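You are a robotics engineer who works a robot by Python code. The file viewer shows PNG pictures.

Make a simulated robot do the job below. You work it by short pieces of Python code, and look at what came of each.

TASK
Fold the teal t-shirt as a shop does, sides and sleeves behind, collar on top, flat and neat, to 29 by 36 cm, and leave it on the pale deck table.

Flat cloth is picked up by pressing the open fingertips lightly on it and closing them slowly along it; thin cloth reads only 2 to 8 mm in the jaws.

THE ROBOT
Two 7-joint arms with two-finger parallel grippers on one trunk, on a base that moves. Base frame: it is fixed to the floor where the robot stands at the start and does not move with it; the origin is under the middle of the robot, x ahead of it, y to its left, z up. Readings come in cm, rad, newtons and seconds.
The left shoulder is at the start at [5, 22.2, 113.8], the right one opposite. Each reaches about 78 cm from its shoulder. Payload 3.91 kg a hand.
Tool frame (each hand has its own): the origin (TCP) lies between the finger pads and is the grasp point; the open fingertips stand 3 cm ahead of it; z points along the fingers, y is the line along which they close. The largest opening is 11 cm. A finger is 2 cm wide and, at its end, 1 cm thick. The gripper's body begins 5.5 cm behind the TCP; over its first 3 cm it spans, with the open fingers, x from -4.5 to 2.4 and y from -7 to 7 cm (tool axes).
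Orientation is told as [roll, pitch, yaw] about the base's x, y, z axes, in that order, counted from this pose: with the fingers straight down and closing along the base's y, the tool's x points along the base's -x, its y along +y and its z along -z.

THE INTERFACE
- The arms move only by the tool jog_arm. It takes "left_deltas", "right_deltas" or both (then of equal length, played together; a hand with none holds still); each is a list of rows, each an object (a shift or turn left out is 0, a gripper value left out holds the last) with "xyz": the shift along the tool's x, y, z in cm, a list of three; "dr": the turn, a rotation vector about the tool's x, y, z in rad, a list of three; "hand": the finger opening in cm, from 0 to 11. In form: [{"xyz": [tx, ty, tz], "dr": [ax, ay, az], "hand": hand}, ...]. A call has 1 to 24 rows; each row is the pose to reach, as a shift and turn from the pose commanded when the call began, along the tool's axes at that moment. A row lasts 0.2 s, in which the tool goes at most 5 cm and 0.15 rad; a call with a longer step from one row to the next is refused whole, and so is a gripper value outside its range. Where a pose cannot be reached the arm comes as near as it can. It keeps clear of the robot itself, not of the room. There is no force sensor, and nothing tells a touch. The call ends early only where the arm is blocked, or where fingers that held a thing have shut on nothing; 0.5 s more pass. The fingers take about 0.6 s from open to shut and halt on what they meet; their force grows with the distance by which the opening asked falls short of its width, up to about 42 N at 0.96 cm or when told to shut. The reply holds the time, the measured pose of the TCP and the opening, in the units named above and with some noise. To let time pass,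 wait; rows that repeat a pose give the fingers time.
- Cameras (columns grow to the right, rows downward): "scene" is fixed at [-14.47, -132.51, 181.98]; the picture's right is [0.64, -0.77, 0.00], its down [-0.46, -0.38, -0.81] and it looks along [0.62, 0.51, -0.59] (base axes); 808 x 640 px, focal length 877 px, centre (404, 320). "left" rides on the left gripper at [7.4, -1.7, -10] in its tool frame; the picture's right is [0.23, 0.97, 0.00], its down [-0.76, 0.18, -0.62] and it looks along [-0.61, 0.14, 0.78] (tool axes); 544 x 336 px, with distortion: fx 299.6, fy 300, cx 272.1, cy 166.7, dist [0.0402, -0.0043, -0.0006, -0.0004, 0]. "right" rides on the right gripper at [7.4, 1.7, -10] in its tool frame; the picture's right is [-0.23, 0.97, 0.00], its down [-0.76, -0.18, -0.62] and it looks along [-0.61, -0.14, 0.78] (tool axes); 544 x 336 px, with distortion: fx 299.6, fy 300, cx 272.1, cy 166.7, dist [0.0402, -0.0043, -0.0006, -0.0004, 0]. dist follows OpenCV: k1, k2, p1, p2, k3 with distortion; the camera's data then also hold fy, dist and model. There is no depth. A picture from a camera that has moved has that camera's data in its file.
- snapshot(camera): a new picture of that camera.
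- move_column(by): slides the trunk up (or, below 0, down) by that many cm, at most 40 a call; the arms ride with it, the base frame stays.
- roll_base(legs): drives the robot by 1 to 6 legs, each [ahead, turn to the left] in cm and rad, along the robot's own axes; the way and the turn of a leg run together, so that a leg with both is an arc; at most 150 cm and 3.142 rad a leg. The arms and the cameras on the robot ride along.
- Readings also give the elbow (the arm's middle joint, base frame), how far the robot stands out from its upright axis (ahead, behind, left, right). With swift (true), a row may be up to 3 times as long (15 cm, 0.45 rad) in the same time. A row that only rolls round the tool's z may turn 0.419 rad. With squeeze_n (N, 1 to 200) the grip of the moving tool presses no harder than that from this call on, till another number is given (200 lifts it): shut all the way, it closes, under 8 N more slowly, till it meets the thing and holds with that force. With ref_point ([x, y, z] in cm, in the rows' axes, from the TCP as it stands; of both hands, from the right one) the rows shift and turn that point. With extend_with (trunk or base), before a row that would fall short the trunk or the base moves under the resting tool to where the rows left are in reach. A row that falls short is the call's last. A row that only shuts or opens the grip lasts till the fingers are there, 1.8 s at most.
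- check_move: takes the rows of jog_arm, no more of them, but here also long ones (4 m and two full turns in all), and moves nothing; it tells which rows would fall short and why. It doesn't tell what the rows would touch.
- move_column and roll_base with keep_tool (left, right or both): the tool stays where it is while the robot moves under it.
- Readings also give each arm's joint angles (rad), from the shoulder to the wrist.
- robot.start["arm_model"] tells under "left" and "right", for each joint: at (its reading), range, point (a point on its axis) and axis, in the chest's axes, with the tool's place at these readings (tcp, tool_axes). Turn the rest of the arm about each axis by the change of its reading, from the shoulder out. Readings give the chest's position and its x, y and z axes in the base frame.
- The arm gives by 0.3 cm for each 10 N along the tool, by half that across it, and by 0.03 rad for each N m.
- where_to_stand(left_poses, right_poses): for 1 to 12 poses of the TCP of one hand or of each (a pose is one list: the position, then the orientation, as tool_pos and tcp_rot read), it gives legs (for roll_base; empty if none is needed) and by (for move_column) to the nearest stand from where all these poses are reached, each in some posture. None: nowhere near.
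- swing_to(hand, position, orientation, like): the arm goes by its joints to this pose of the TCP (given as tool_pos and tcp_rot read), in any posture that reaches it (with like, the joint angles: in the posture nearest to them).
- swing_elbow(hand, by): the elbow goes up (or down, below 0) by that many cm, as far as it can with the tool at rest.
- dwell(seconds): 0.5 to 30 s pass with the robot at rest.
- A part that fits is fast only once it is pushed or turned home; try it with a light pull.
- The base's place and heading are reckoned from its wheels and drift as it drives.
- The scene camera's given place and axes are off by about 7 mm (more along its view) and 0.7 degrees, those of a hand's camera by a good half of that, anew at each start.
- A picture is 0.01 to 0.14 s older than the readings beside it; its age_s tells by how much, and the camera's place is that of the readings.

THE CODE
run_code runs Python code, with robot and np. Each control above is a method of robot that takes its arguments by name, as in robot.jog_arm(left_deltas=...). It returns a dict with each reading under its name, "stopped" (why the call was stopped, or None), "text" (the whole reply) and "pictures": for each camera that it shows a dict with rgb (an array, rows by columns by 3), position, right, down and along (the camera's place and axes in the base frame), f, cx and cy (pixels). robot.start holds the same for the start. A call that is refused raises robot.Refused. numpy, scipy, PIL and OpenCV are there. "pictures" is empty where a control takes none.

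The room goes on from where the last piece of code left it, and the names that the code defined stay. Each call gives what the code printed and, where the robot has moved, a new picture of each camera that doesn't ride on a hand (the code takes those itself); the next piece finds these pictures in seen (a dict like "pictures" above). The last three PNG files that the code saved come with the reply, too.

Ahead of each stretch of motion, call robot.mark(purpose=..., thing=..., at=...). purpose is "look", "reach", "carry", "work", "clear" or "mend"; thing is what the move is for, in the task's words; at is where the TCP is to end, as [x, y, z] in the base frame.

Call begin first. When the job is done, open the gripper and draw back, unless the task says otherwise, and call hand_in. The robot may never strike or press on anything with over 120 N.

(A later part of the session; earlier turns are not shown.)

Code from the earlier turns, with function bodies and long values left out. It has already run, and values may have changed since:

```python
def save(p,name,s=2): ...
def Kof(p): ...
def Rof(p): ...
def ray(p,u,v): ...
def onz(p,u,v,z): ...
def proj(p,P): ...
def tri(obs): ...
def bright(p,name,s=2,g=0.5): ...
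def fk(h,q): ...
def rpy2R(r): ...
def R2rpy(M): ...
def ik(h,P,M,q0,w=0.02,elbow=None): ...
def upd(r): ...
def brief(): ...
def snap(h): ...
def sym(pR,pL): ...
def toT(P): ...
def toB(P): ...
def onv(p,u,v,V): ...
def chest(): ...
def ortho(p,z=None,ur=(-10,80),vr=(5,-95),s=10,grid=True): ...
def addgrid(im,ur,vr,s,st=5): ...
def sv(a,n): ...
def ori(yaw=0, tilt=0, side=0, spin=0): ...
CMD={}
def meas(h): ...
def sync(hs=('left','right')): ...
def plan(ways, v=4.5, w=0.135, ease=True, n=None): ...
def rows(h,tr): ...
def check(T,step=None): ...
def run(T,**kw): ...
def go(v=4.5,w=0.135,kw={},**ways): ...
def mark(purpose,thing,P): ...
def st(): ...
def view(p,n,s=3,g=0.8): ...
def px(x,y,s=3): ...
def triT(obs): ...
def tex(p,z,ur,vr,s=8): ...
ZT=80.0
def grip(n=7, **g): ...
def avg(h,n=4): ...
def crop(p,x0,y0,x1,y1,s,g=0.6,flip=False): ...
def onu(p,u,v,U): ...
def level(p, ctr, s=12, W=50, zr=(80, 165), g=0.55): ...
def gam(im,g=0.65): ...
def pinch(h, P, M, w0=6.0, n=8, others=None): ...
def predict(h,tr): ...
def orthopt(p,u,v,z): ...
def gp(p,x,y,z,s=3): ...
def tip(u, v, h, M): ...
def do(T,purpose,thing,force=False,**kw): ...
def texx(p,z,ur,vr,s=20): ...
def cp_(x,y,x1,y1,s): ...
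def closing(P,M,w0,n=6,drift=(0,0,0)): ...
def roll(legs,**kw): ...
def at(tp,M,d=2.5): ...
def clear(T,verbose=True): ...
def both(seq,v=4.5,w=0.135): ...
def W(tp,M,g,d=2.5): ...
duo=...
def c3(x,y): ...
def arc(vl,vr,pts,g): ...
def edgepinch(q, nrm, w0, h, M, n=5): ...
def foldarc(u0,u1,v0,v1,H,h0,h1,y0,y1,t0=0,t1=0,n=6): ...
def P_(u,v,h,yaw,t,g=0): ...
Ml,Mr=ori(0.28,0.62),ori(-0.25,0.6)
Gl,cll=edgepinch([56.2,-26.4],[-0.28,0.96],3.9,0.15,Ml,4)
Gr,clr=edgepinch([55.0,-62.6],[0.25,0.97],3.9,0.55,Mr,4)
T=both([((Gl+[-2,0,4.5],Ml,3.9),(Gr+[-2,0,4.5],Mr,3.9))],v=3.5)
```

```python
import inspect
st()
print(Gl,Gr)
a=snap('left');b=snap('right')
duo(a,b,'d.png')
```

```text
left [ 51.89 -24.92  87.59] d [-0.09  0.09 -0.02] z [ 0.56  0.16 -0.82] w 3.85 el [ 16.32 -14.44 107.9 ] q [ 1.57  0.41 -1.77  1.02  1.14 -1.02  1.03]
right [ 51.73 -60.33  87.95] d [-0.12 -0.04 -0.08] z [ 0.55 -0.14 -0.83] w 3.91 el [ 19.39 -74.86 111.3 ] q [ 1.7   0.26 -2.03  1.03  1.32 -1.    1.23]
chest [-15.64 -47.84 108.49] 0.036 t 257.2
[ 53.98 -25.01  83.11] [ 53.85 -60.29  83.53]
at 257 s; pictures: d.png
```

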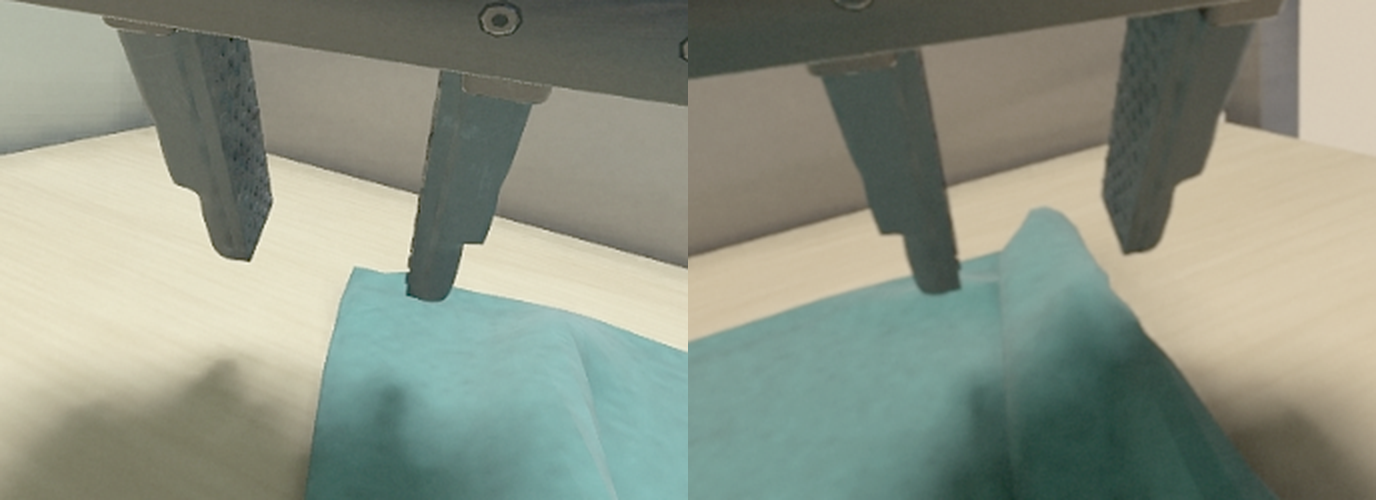

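```python
T=both([((Gl,Ml,3.9),(Gr,Mr,3.9))])
T['left']+=cll; T['right']+=clr
r=do(T,'reach','side seams of the teal t-shirt')
a=snap('left');b=snap('right')
duo(a,b,'d.png')
```

```text
left elbow clearance 10.0 at row 0 [ 16.64 -15.45 107.01] end [ 17.6  -19.58 104.84] [ 1.46  0.23 -1.76  0.71  1.16 -0.92  0.94]
right elbow clearance 6.7 at row 8 [ 19.68 -73.86 108.2 ] end [ 19.68 -73.86 108.2 ] [ 1.59  0.23 -2.04  0.88  1.31 -0.91  1.16]
left [ 54.34 -26.66  83.21] d [-0.15  0.08  0.05] z [ 0.56  0.16 -0.81] w 0.2 el [ 17.51 -19.18 104.7 ] q [ 1.45  0.24 -1.74  0.72  1.15 -0.93  0.94]
right [ 53.25 -62.01  83.55] d [-0.14  0.03 -0.03] z [ 0.55 -0.14 -0.82] w 0.27 el [ 19.6  -74.11 108.  ] q [ 1.58  0.24 -2.02  0.89  1.28 -0.92  1.18]
chest [-15.69 -47.84 108.5 ] 0.036 t 259.2
at 259 s; pictures: scene, d.png
```

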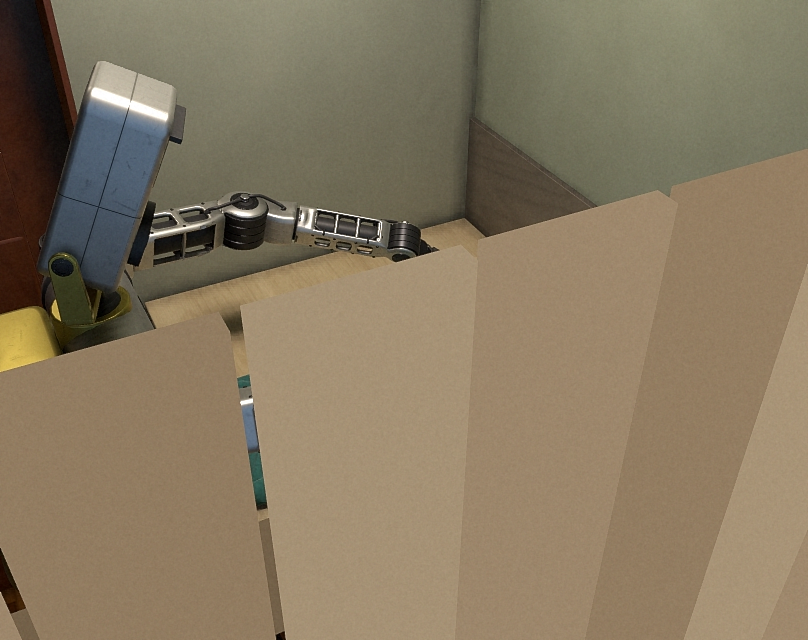

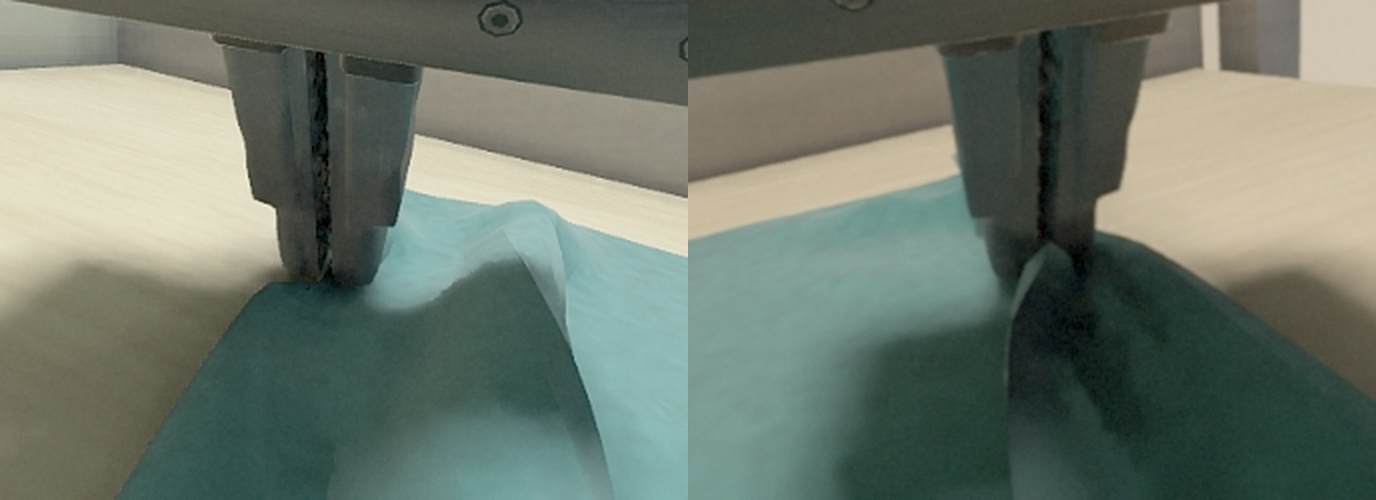

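```python
a=avg('left');b=avg('right')
sv(np.concatenate([crop(a,220,70,340,160,6,0.6,True),crop(b,205,70,325,160,6,0.55,True)],1),'z.png')
view(a,'l.png',2);view(b,'r.png',2,0.6)
```

```text
at 259 s; pictures: z.png, l.png, r.png
```

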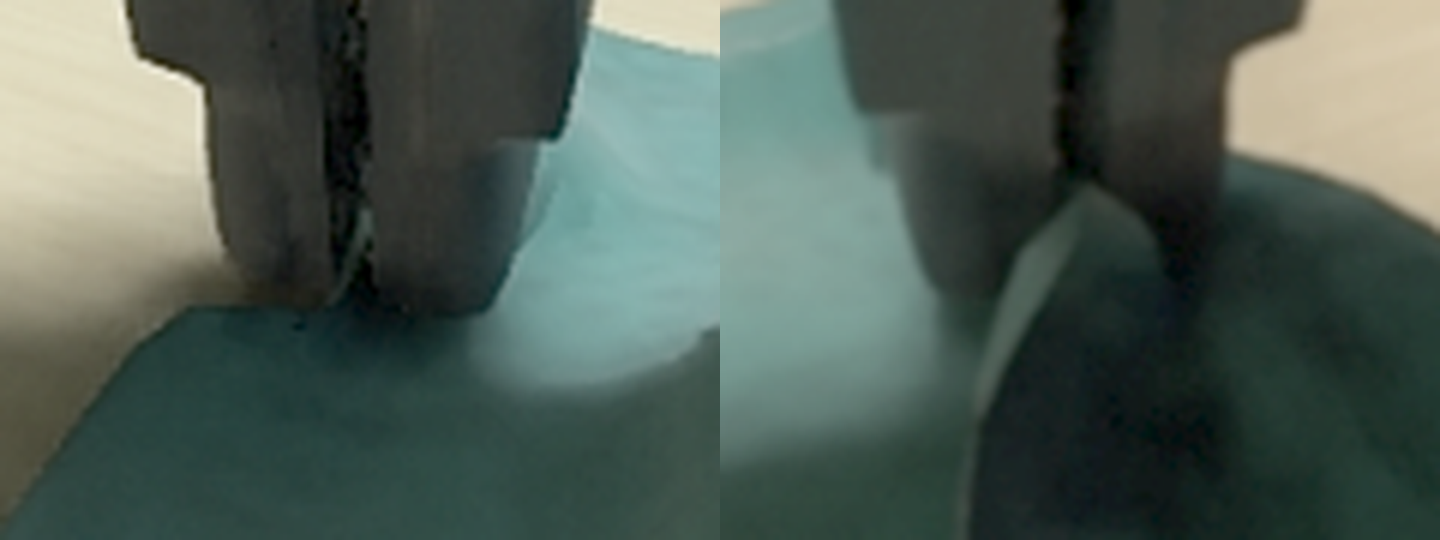

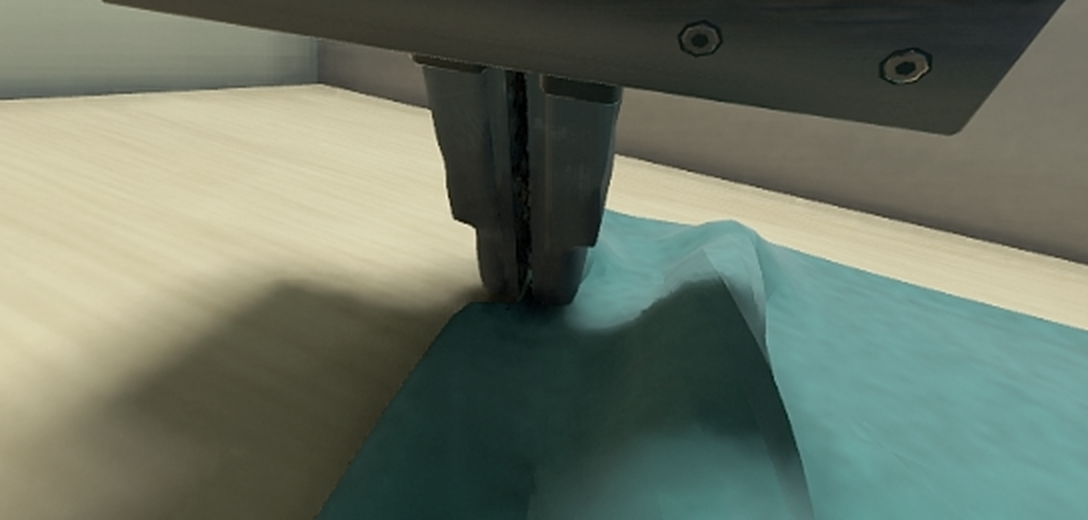

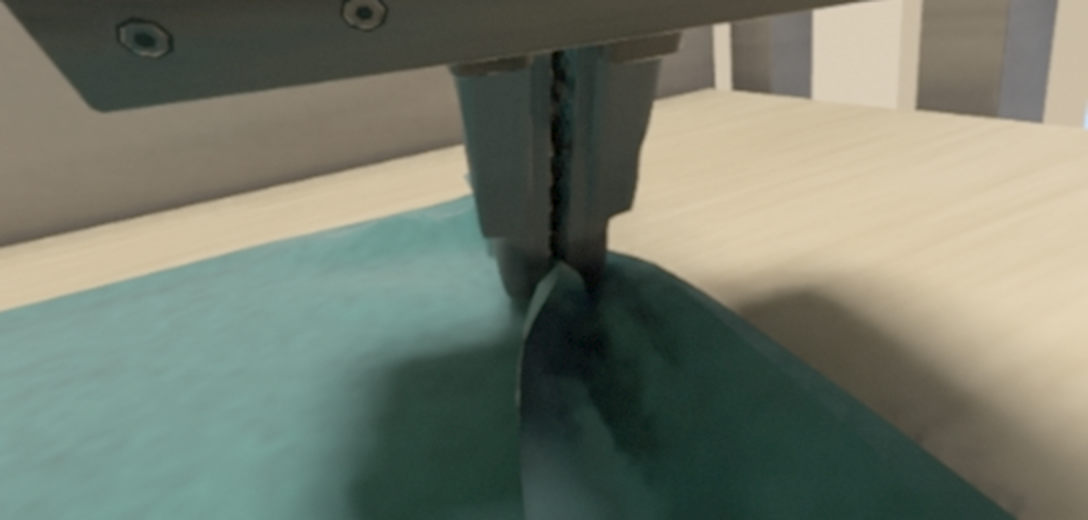

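```python
def PP(u,v,h,yaw,t,side=0,g=0):
    M=ori(yaw,t,side); return (tip(u,v,h,M),M,g)
seq=[(PP(56.4,-27.3,4.0,0.22,0.66),PP(55.3,-61.6,3.0,-0.2,0.64)),
     (PP(56.7,-31.5,7.0,0.12,0.73),PP(55.8,-59.3,5.0,-0.12,0.70)),
     (PP(57.1,-36.3,5.8,0.03,0.78,-0.05),PP(56.3,-56.3,4.3,-0.04,0.76,0.05)),
     (PP(57.3,-39.0,3.0,-0.03,0.8,-0.1),PP(56.5,-54.0,2.8,0.02,0.79,0.1))]
T=both(seq,3.0)
print(check(T)); clear(T)
print(T['left'][-1][0],T['right'][-1][0])
```

```text
every row is in reach
left elbow clearance 12.5 at row 2 [ 17.4  -18.02 107.37] end [ 17.82 -21.17 104.79] [ 1.46  0.18 -1.73  0.84  1.07 -0.69  0.87]
right elbow clearance 6.4 at row 1 [ 19.54 -74.52 109.22] end [ 19.68 -73.57 108.21] [ 1.59  0.22 -2.01  0.98  1.13 -0.65  1.14]
[ 55.17 -38.64  85.73] [ 54.39 -54.34  85.54]
at 259 s; pictures: scene
```

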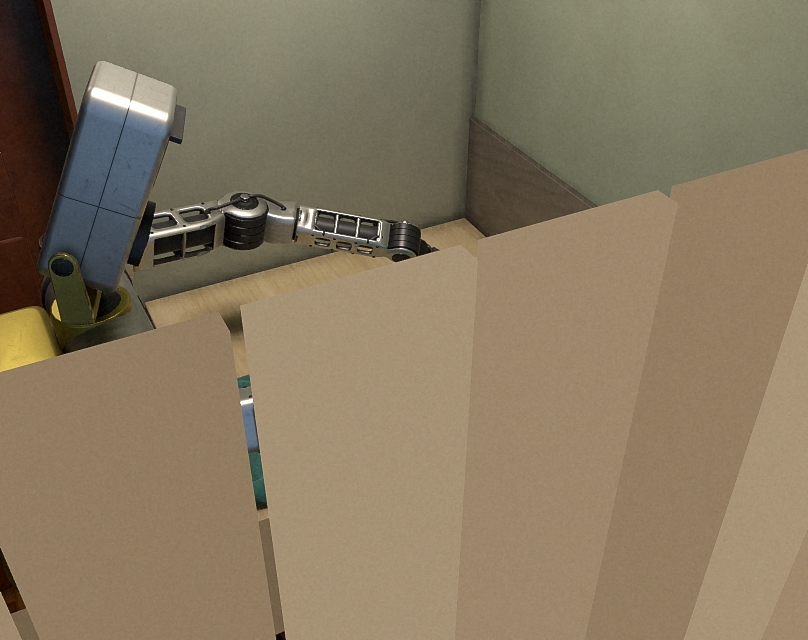

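```python
r=do(T,'work','fold the sides of the teal t-shirt in')
a=avg('left');b=avg('right')
view(a,'l.png',2);view(b,'r.png',2,0.6)
```

```text
left elbow clearance 12.5 at row 2 [ 17.4  -18.02 107.37] end [ 17.82 -21.17 104.79] [ 1.46  0.18 -1.73  0.84  1.07 -0.69  0.87]
right elbow clearance 6.4 at row 1 [ 19.54 -74.52 109.22] end [ 19.68 -73.57 108.21] [ 1.59  0.22 -2.01  0.98  1.13 -0.65  1.14]
left [ 55.08 -38.59  85.67] d [-0.09  0.05 -0.06] z [ 0.71 -0.12 -0.69] w 0.2 el [ 17.89 -20.98 105.1 ] q [ 1.47  0.18 -1.76  0.86  1.09 -0.68  0.89]
right [ 54.26 -54.39  85.48] d [-0.12 -0.05 -0.06] z [ 0.71  0.11 -0.7 ] w 0.27 el [ 19.7  -73.62 108.4 ] q [ 1.6   0.22 -2.04  1.    1.13 -0.64  1.16]
chest [-15.66 -47.82 108.39] 0.036 t 261.2
at 261 s; pictures: scene, l.png, r.png
```

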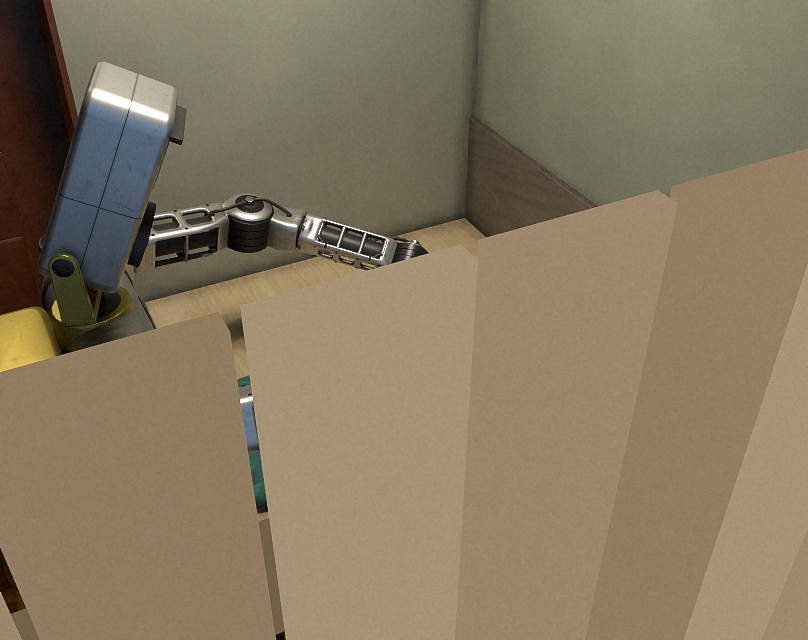

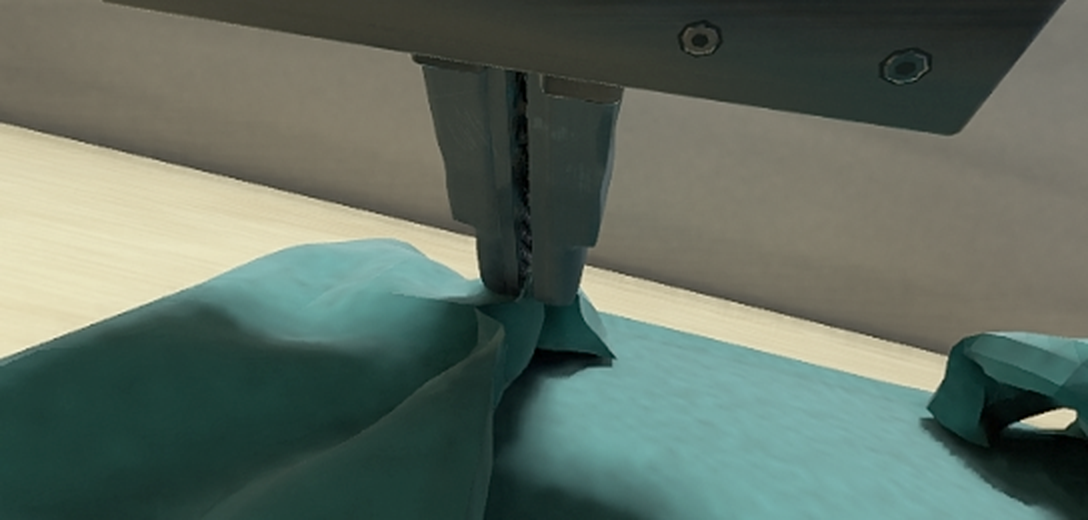

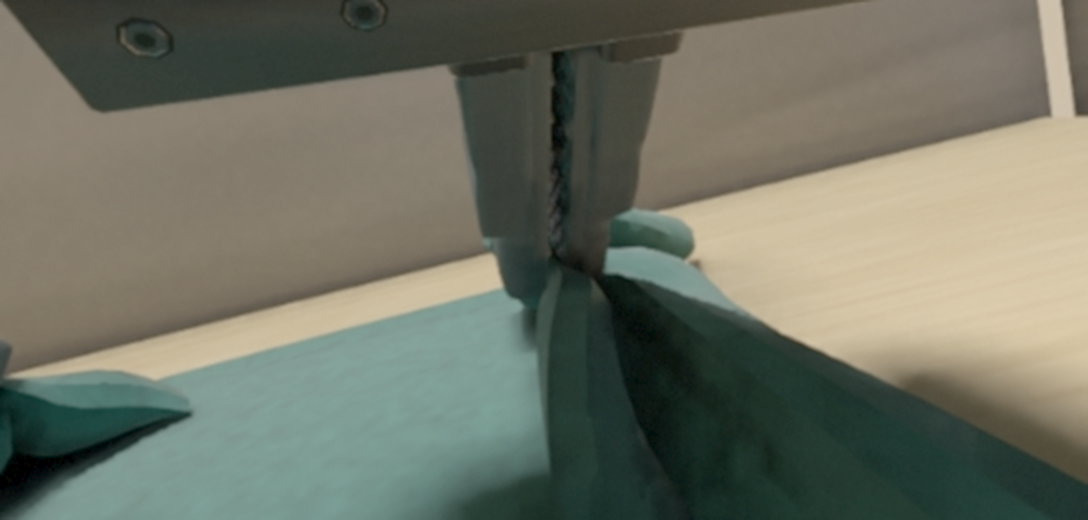

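```python
sv(np.concatenate([gam(ortho(p,80.8,(44,72),(-22,-70),15),0.6) for p in(a,b)],0),'o.png')
sv(np.concatenate([crop(p,0,0,544,336,2,0.55,True) for p in(a,b)],0),'f.png')
```

```text
at 261 s; pictures: o.png, f.png
```

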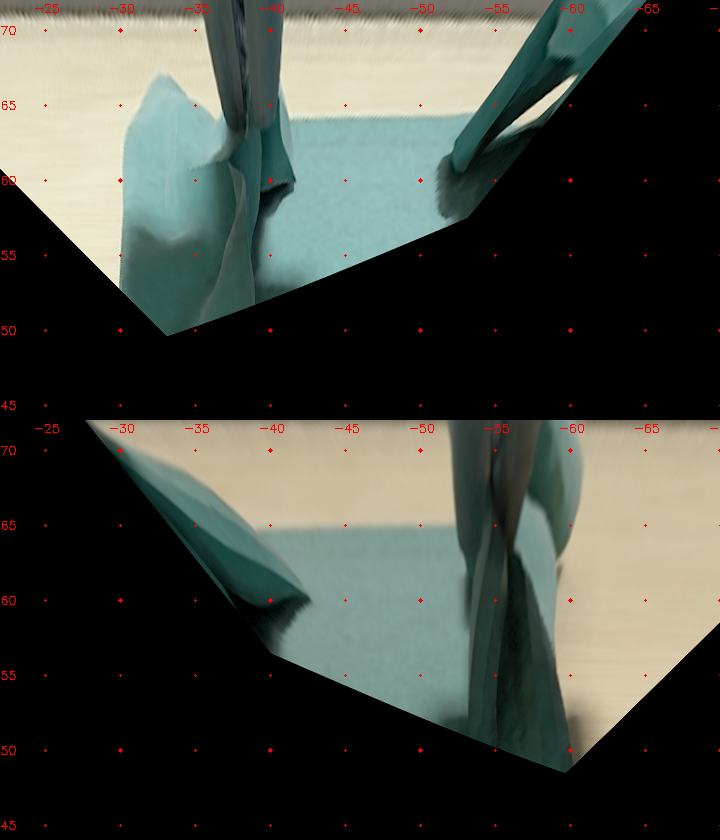

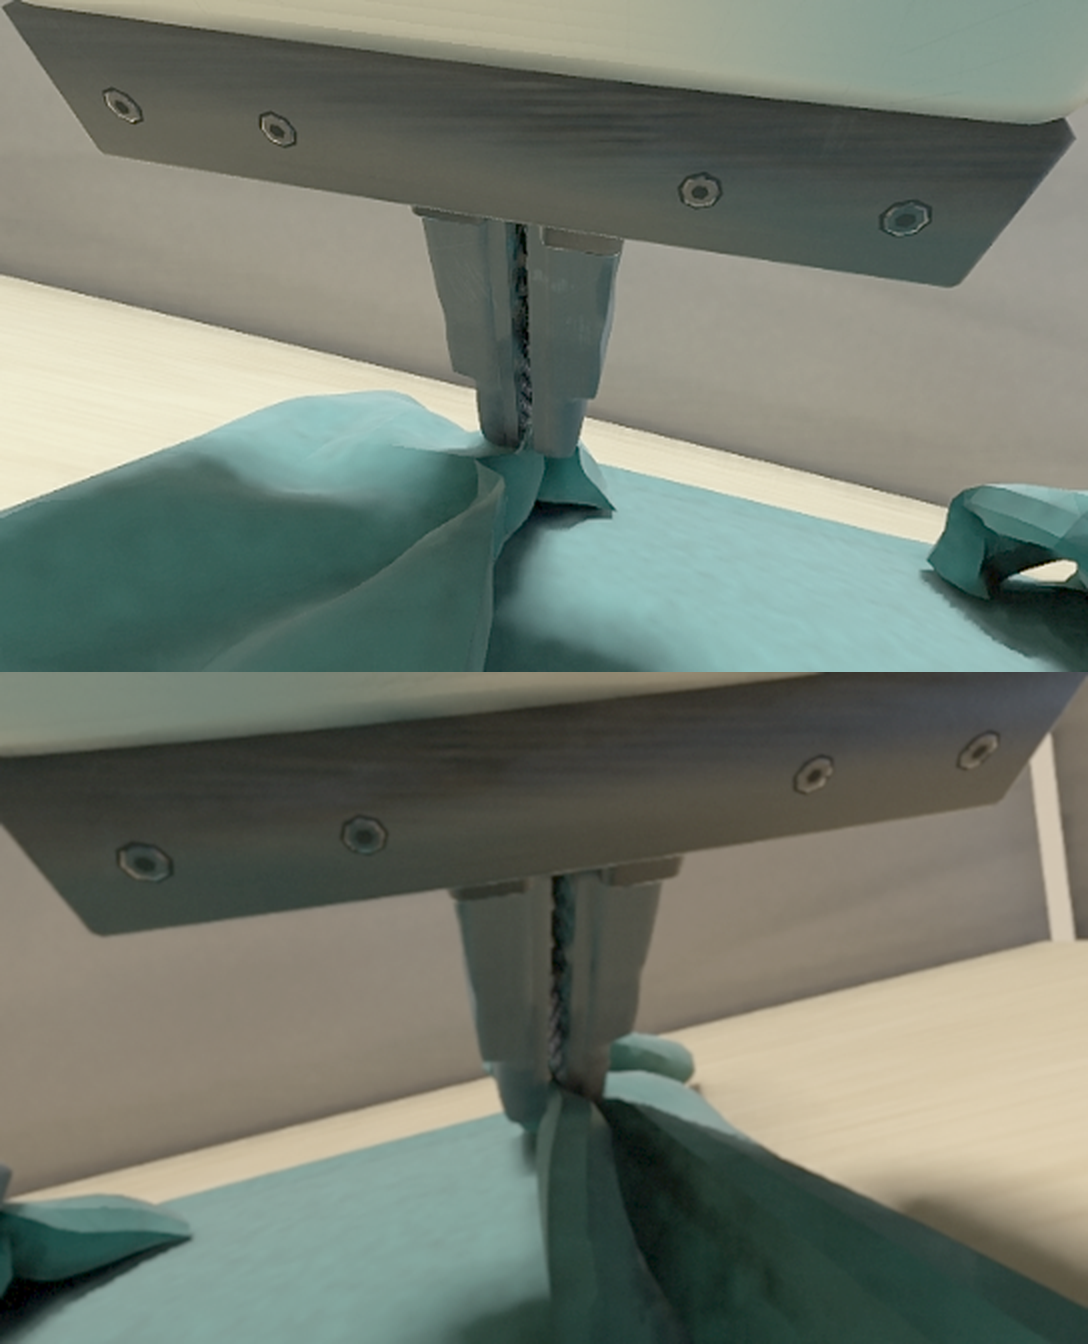

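```python
seq=[(PP(58.0,-41.0,2.5,-0.04,0.81,-0.1),PP(57.3,-54.9,2.2,0.02,0.79,0.1)),
     (PP(58.5,-41.9,1.4,-0.05,0.81,-0.1),PP(57.9,-55.4,1.3,0.02,0.79,0.1))]
T=both(seq,1.6)
r=do(T,'work','fold the sides of the teal t-shirt in')
a=avg('left');b=avg('right')
sv(np.concatenate([gam(ortho(p,80.8,(48,72),(-22,-70),18),0.6) for p in(a,b)],0),'o.png')
sv(np.concatenate([crop(p,0,0,544,236,2,0.55,True) for p in(a,b)],0),'f.png')
```

```text
left elbow clearance 16.3 at row 0 [ 17.98 -21.83 104.97] end [ 17.99 -25.55 103.51] [ 1.42  0.03 -1.74  0.62  1.14 -0.62  0.76]
right elbow clearance 7.0 at row 1 [ 19.72 -73.44 107.88] end [ 19.73 -73.01 106.92] [ 1.55  0.2  -2.02  0.87  1.2  -0.59  1.04]
left [ 56.21 -41.4   84.12] d [-0.14  0.1   0.01] z [ 0.71 -0.14 -0.69] w 0.2 el [ 17.97 -25.24 103.5 ] q [ 1.42  0.04 -1.73  0.64  1.13 -0.63  0.77]
right [ 55.63 -55.74  83.97] d [-0.16  0.   -0.07] z [ 0.71  0.11 -0.7 ] w 0.27 el [ 19.76 -73.27 106.9 ] q [ 1.55  0.21 -2.02  0.89  1.18 -0.59  1.06]
chest [-15.66 -47.83 108.39] 0.036 t 262.6
at 263 s; pictures: scene, o.png, f.png
```

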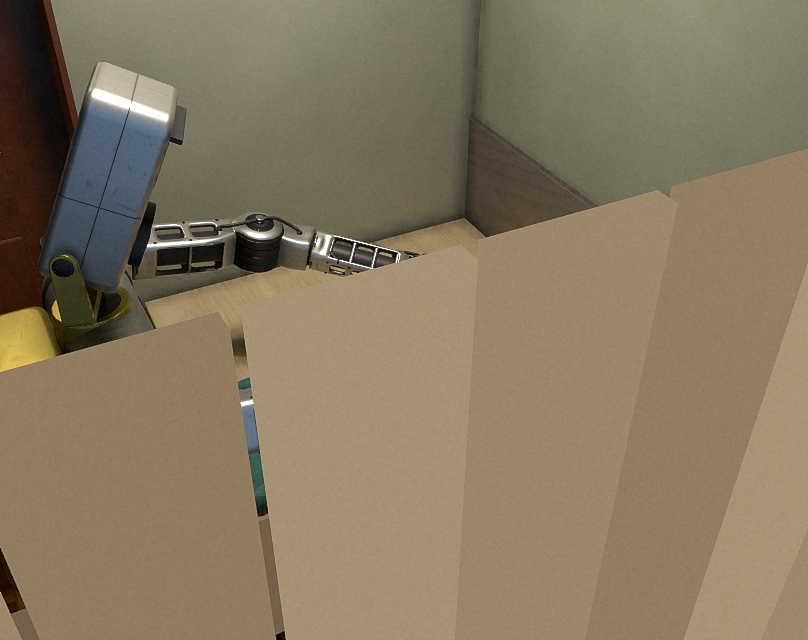

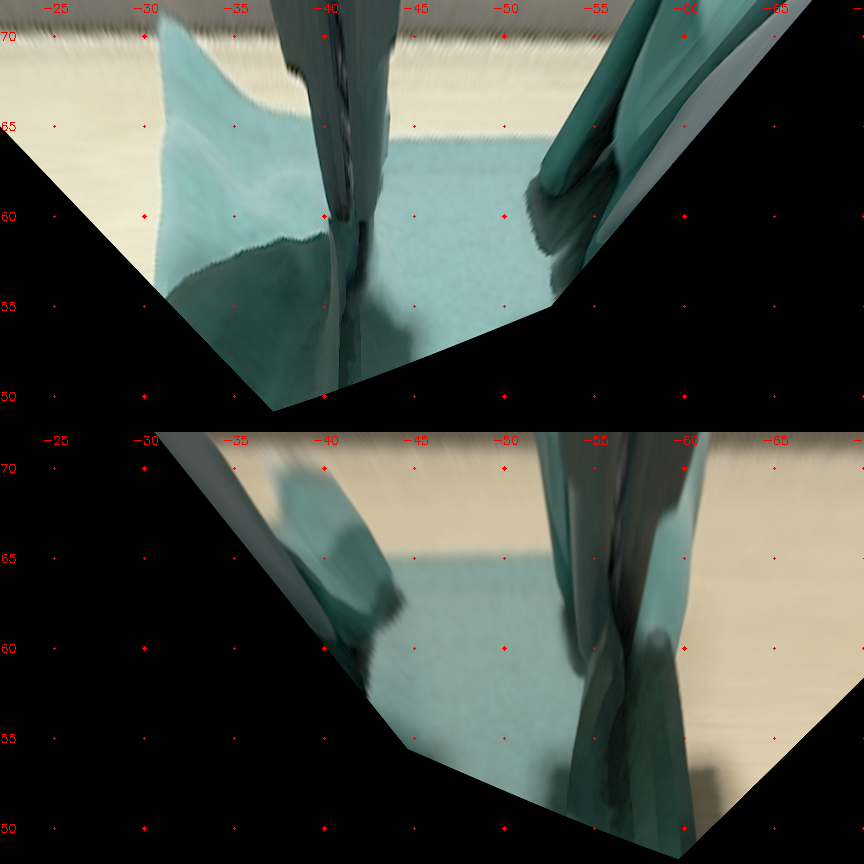

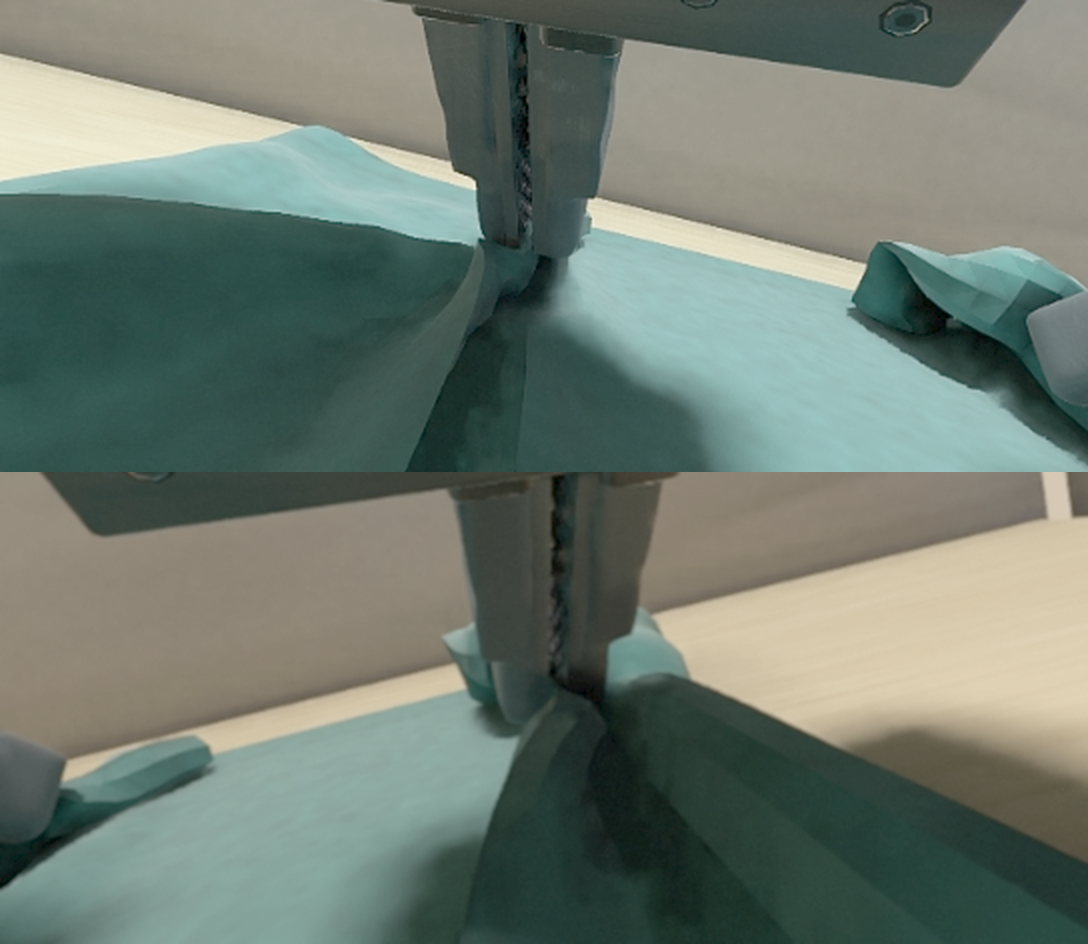

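```python
sv(np.concatenate([crop(a,0,40,140,140,7,0.6,True),crop(b,190,80,330,180,7,0.55,True)],0),'z.png')
```

```text
at 263 s; pictures: z.png
```

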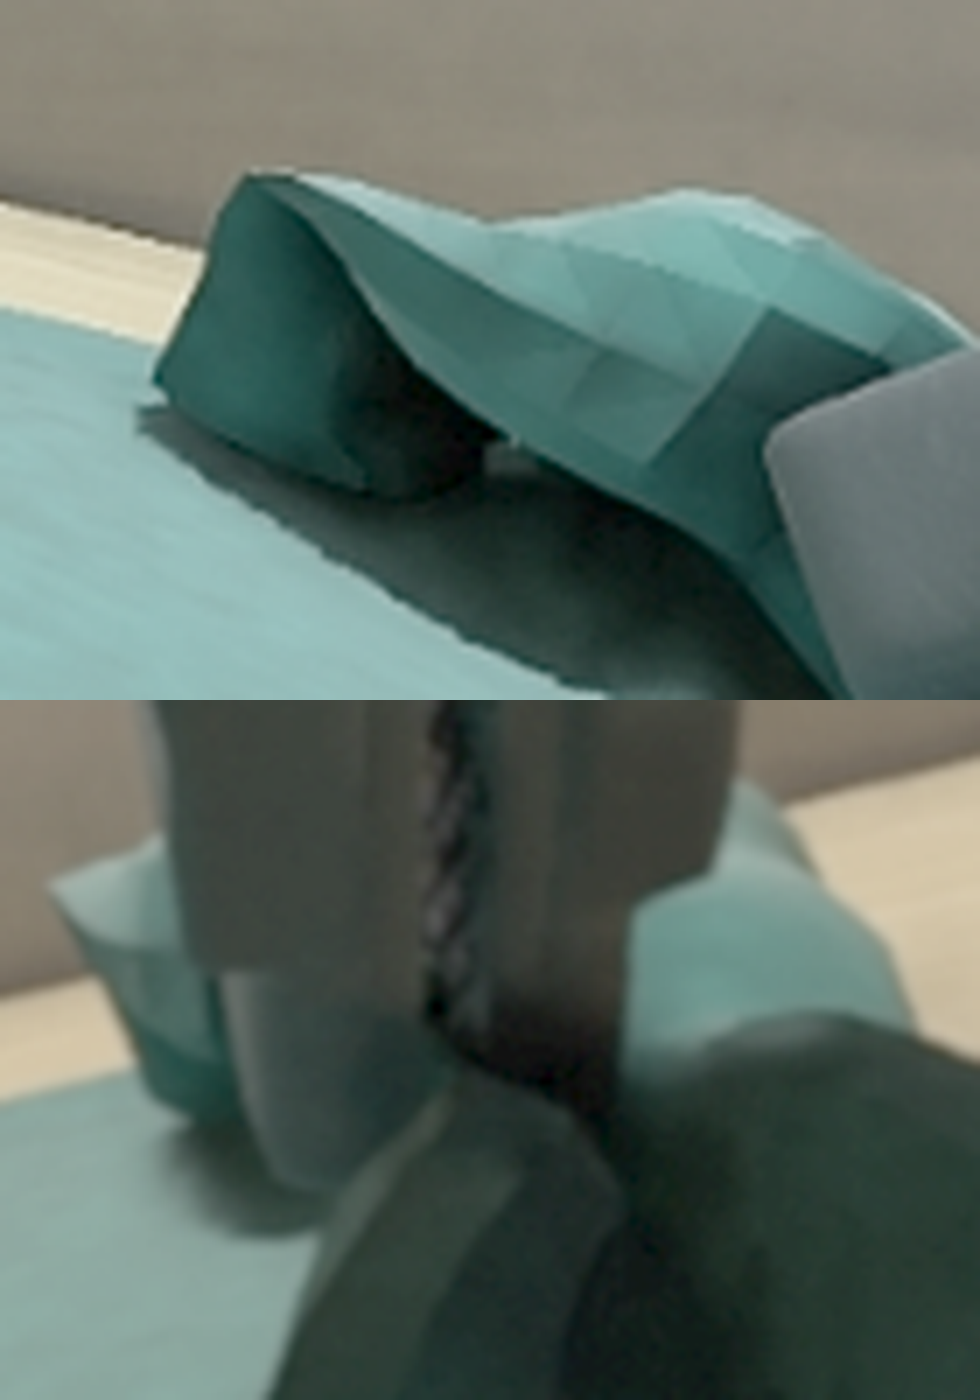

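```python
seq=[(PP(58.5,-42.3,1.5,-0.05,0.81,-0.1,2.2),PP(57.0,-55.7,1.2,0.0,0.79,0.1)),
     (PP(57.5,-42.4,4.5,-0.1,0.78,-0.1,2.4),PP(56.0,-56.0,1.0,-0.02,0.79,0.1))]
T=both(seq,[0.35,1.2])
r=do(T,'work','fold the sides of the teal t-shirt in')
a=avg('left');b=avg('right')
sv(np.concatenate([gam(ortho(p,80.8,(48,72),(-22,-70),18),0.6) for p in(a,b)],0),'o.png')
sv(np.concatenate([crop(p,0,0,544,236,2,0.55,True) for p in(a,b)],0),'f.png')
```

```text
left elbow clearance 16.9 at row 1 [ 17.98 -25.77 103.42] end [ 18.19 -23.66 105.35] [ 1.48  0.09 -1.7   0.75  1.19 -0.7   0.71]
right elbow clearance 5.7 at row 6 [ 19.53 -74.75 107.69] end [ 19.53 -74.75 107.69] [ 1.58  0.26 -2.04  1.03  1.05 -0.64  1.24]
left [ 55.34 -41.84  87.26] d [-0.1   0.05  0.  ] z [ 0.69 -0.17 -0.71] w 2.29 el [ 18.22 -23.37 105.2 ] q [ 1.48  0.1  -1.7   0.77  1.17 -0.71  0.72]
right [ 53.72 -56.26  83.62] d [-0.15 -0.   -0.12] z [ 0.71  0.09 -0.7 ] w 0.27 el [ 19.57 -74.78 108.  ] q [ 1.6   0.26 -2.08  1.05  1.06 -0.62  1.27]
chest [-15.64 -47.84 108.15] 0.036 t 264.9
at 265 s; pictures: scene, o.png, f.png
```

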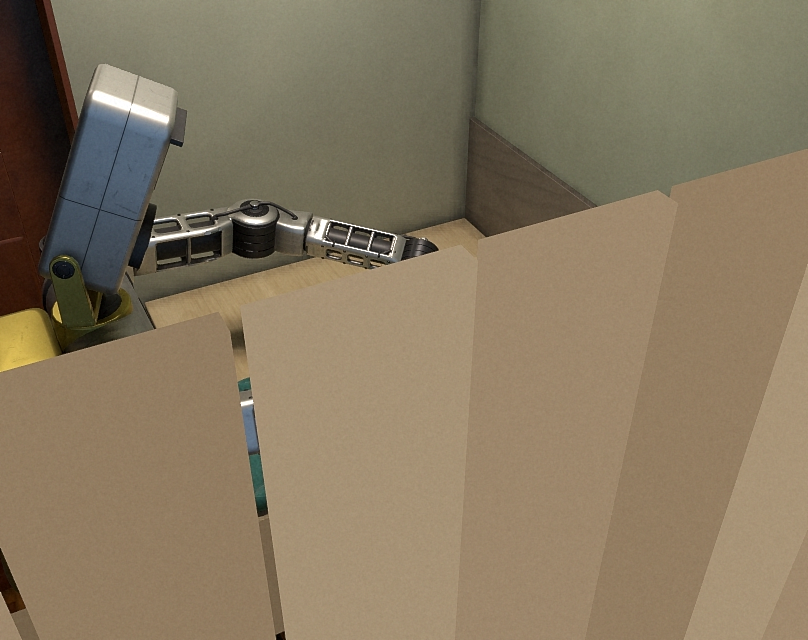

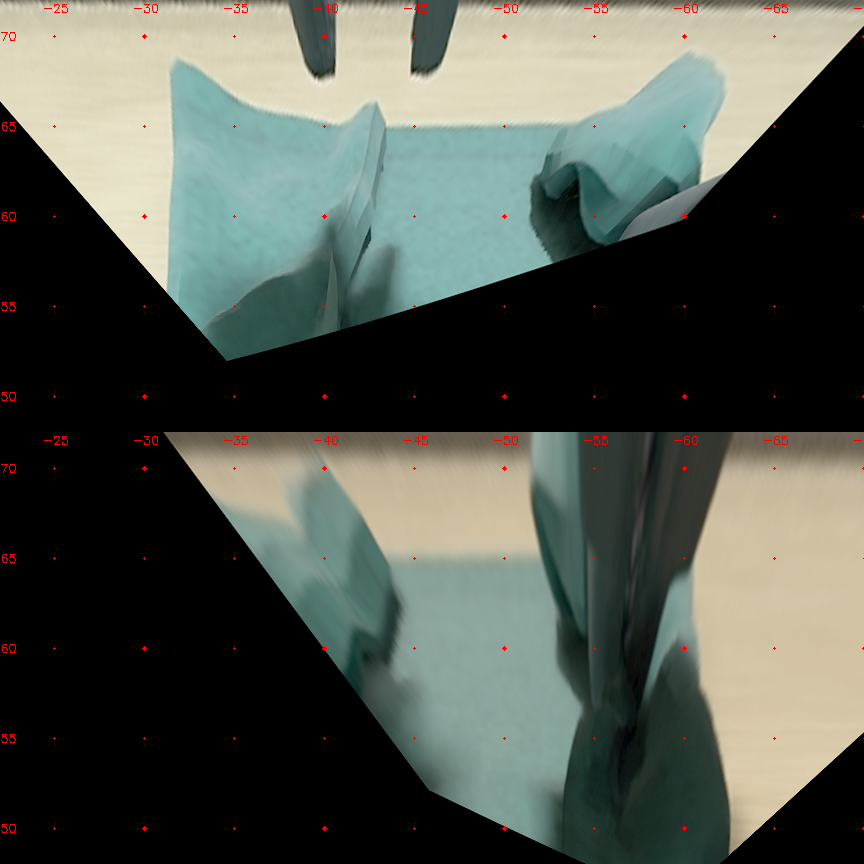

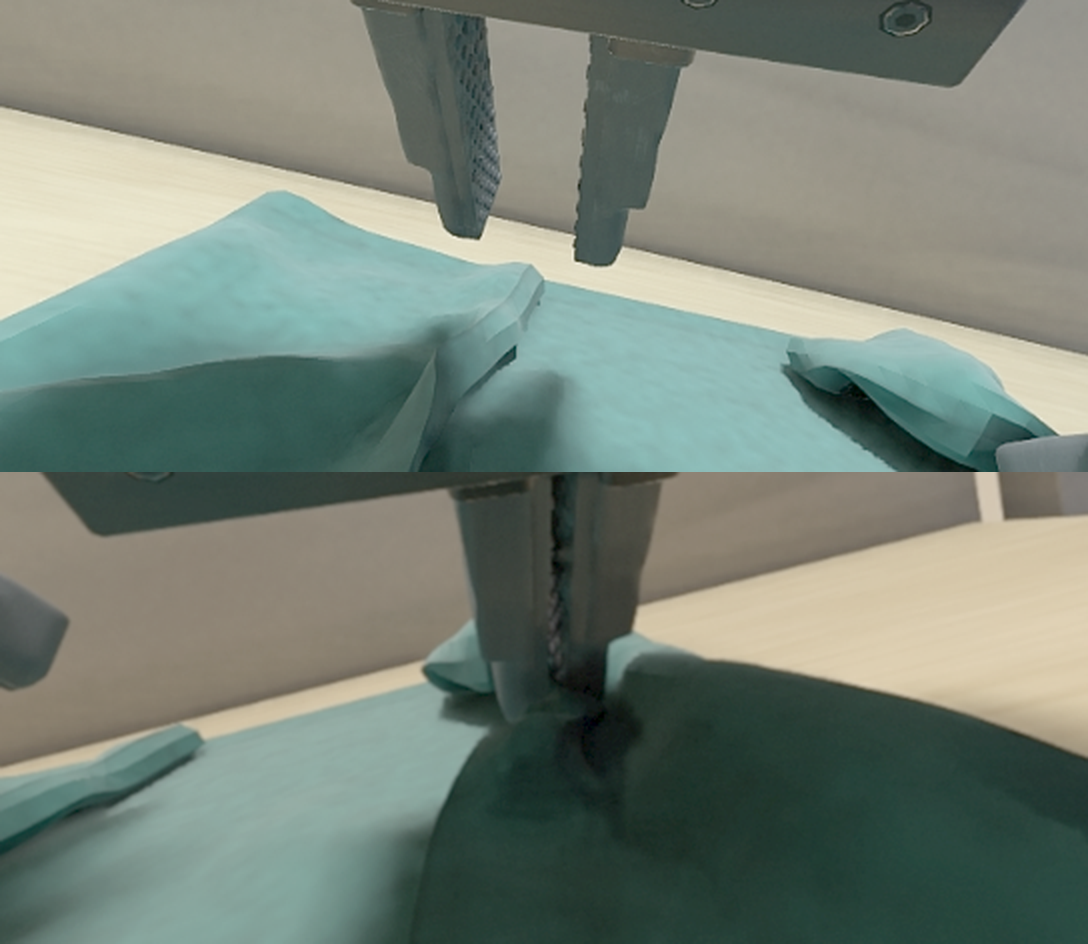

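```python
L0=CMD['left']
seq=[((L0[0]+[0,0.3,0.3],L0[1],2.6),PP(56.3,-55.4,1.2,-0.02,0.79,0.1,2.2)),
     (PP(55.5,-39,8,-0.05,0.7,-0.05,3),PP(55.5,-55.4,5.5,-0.02,0.74,0.05,2.6)),
     (PP(46,-36,17,0,0.4,0,4),PP(46,-57,17,0,0.4,0,4)),
     (PP(37,-35,21,0,0.05,0,5),PP(37,-57,21,0,0.05,0,5))]
T=both(seq,[0.35,2.5,4.5,4.5])
print(check(T)); clear(T)
```

```text
every row is in reach
left elbow clearance 10.2 at row 11 [ 15.48 -15.66 116.54] end [ 15.48 -15.66 116.54] [ 1.87  0.37 -1.56  1.21  1.75 -1.75  0.82]
right elbow clearance 6.1 at row 0 [ 19.62 -74.35 107.94] end [ 16.27 -77.96 120.01] [ 2.02  0.37 -1.8   1.25  1.94 -1.62  0.88]
at 265 s; pictures: scene
```

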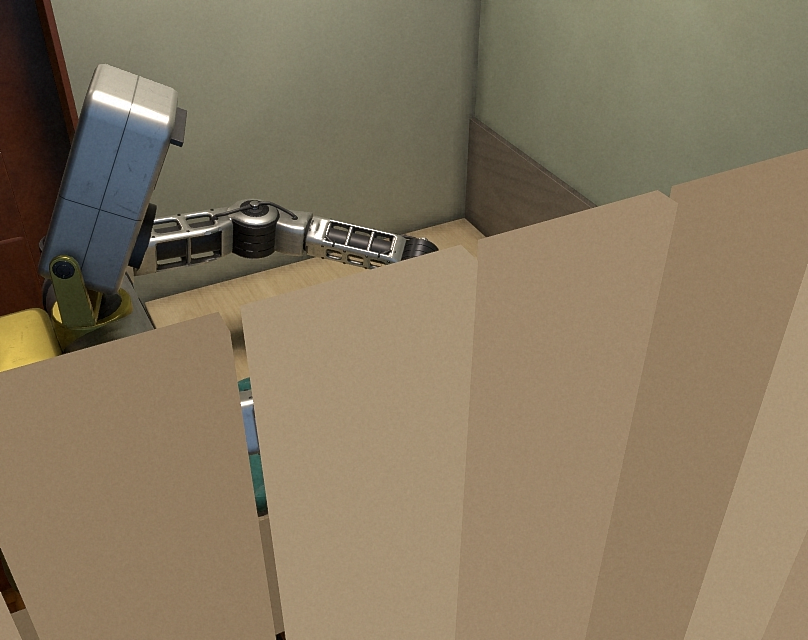

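```python
r=do(T,'clear','teal t-shirt')
a=avg('left');b=avg('right')
sv(np.concatenate([gam(ortho(p,80.8,(26,72),(-22,-70),14),0.7) for p in(a,b)],1),'o.png')
sv(np.concatenate([crop(p,0,0,544,236,2,0.7,True) for p in(a,b)],0),'f.png')
```

```text
left elbow clearance 10.2 at row 11 [ 15.48 -15.66 116.54] end [ 15.48 -15.66 116.54] [ 1.87  0.37 -1.56  1.21  1.75 -1.75  0.82]
right elbow clearance 6.1 at row 0 [ 19.62 -74.35 107.94] end [ 16.27 -77.96 120.01] [ 2.02  0.37 -1.8   1.25  1.94 -1.62  0.88]
left [ 36.71 -34.87 104.06] d [-0.14  0.13  0.02] z [ 0.05 -0.   -1.  ] w 4.99 el [ 15.35 -15.44 116.9 ] q [ 1.88  0.38 -1.58  1.22  1.77 -1.73  0.82]
right [ 36.73 -56.99 104.  ] d [-0.12  0.01 -0.04] z [ 0.05 -0.   -1.  ] w 4.88 el [ 16.33 -78.03 120.  ] q [ 2.01  0.38 -1.79  1.26  1.94 -1.62  0.89]
chest [-15.64 -47.84 108.33] 0.036 t 268.0
at 268 s; pictures: scene, o.png, f.png
```

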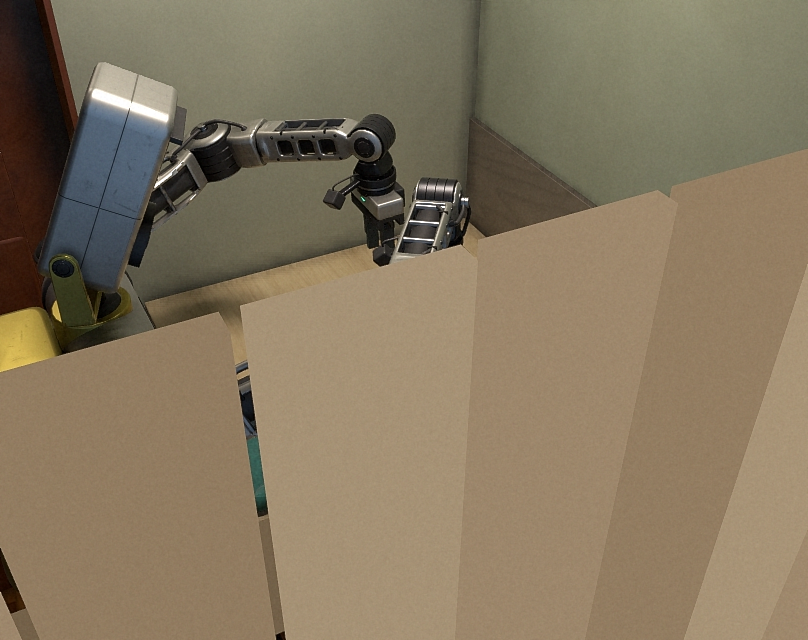

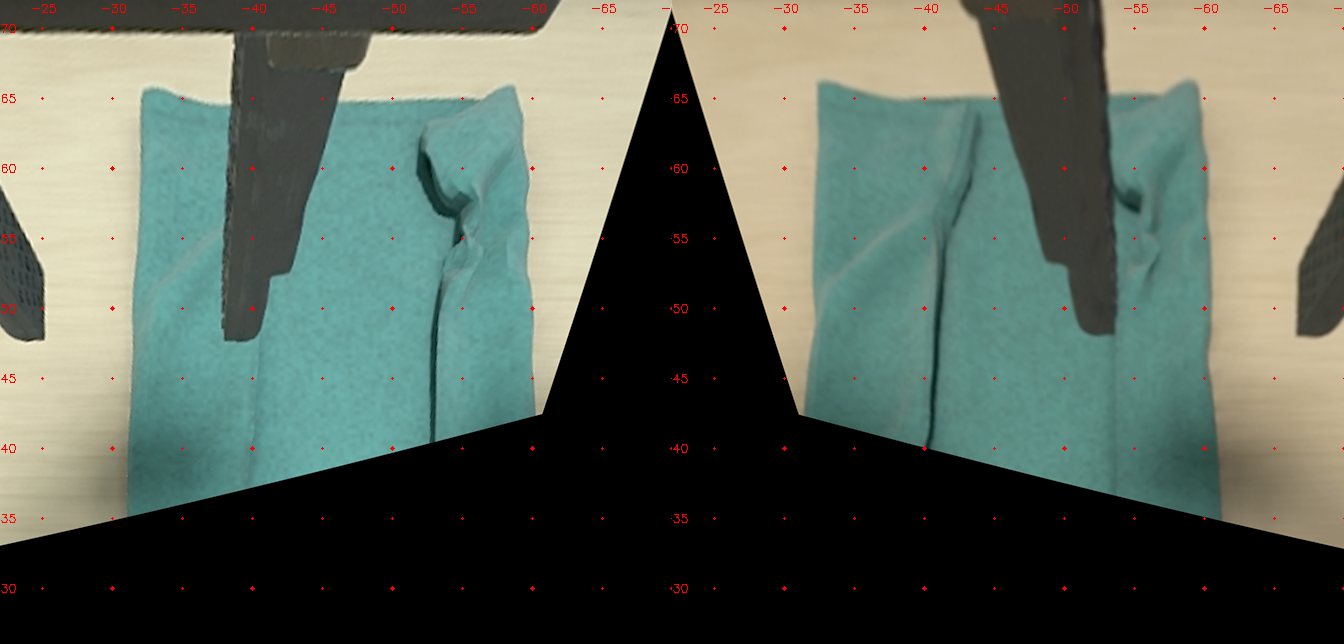

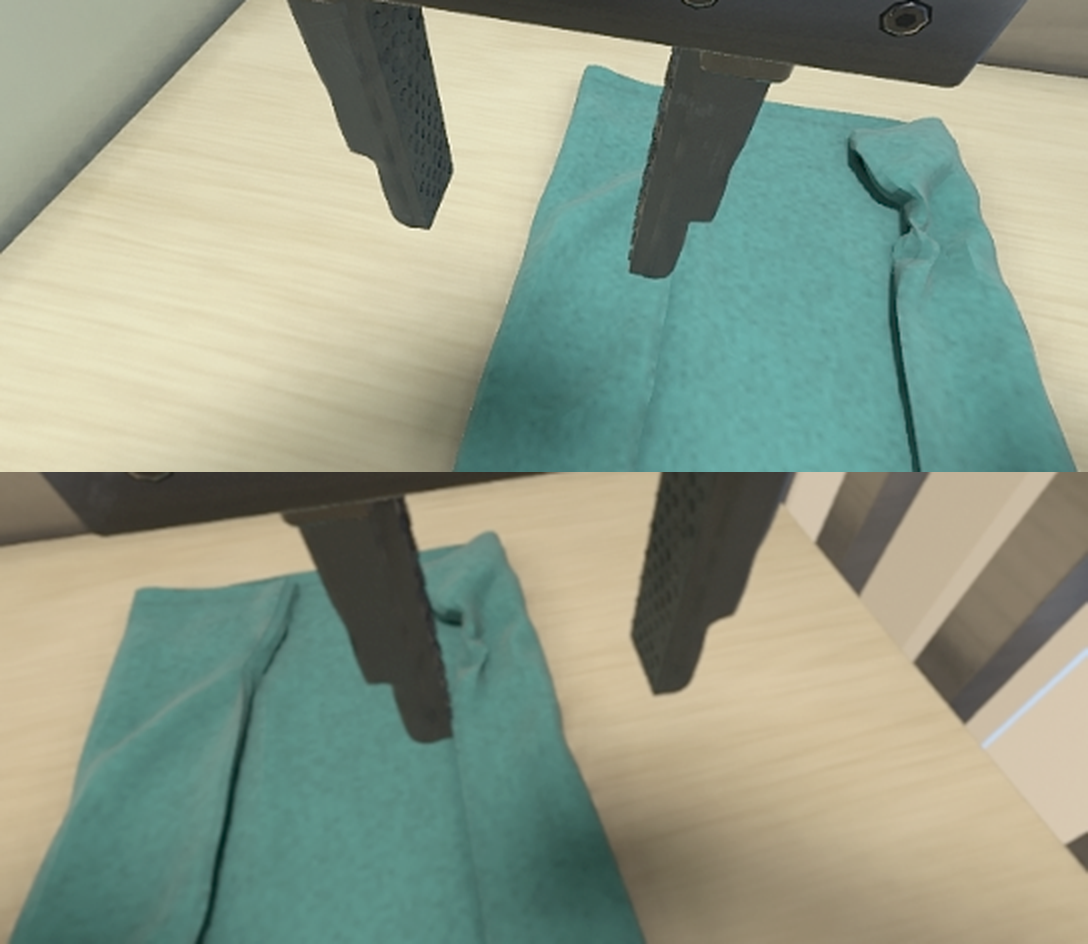

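```python
sv(np.concatenate([crop(a,30,90,150,220,6,0.7,True),crop(b,240,100,360,230,6,0.7,True)],1),'z.png')
sv(np.concatenate([gam(ortho(p,81.5,(46,68),(-48,-64),36),0.8) for p in(a,b)],1),'o.png')
print(toT(a['position']),toT(b['position']))
```

```text
[ 28.92 -36.62 113.57] [ 28.85 -55.11 113.57]
at 268 s; pictures: z.png, o.png
```

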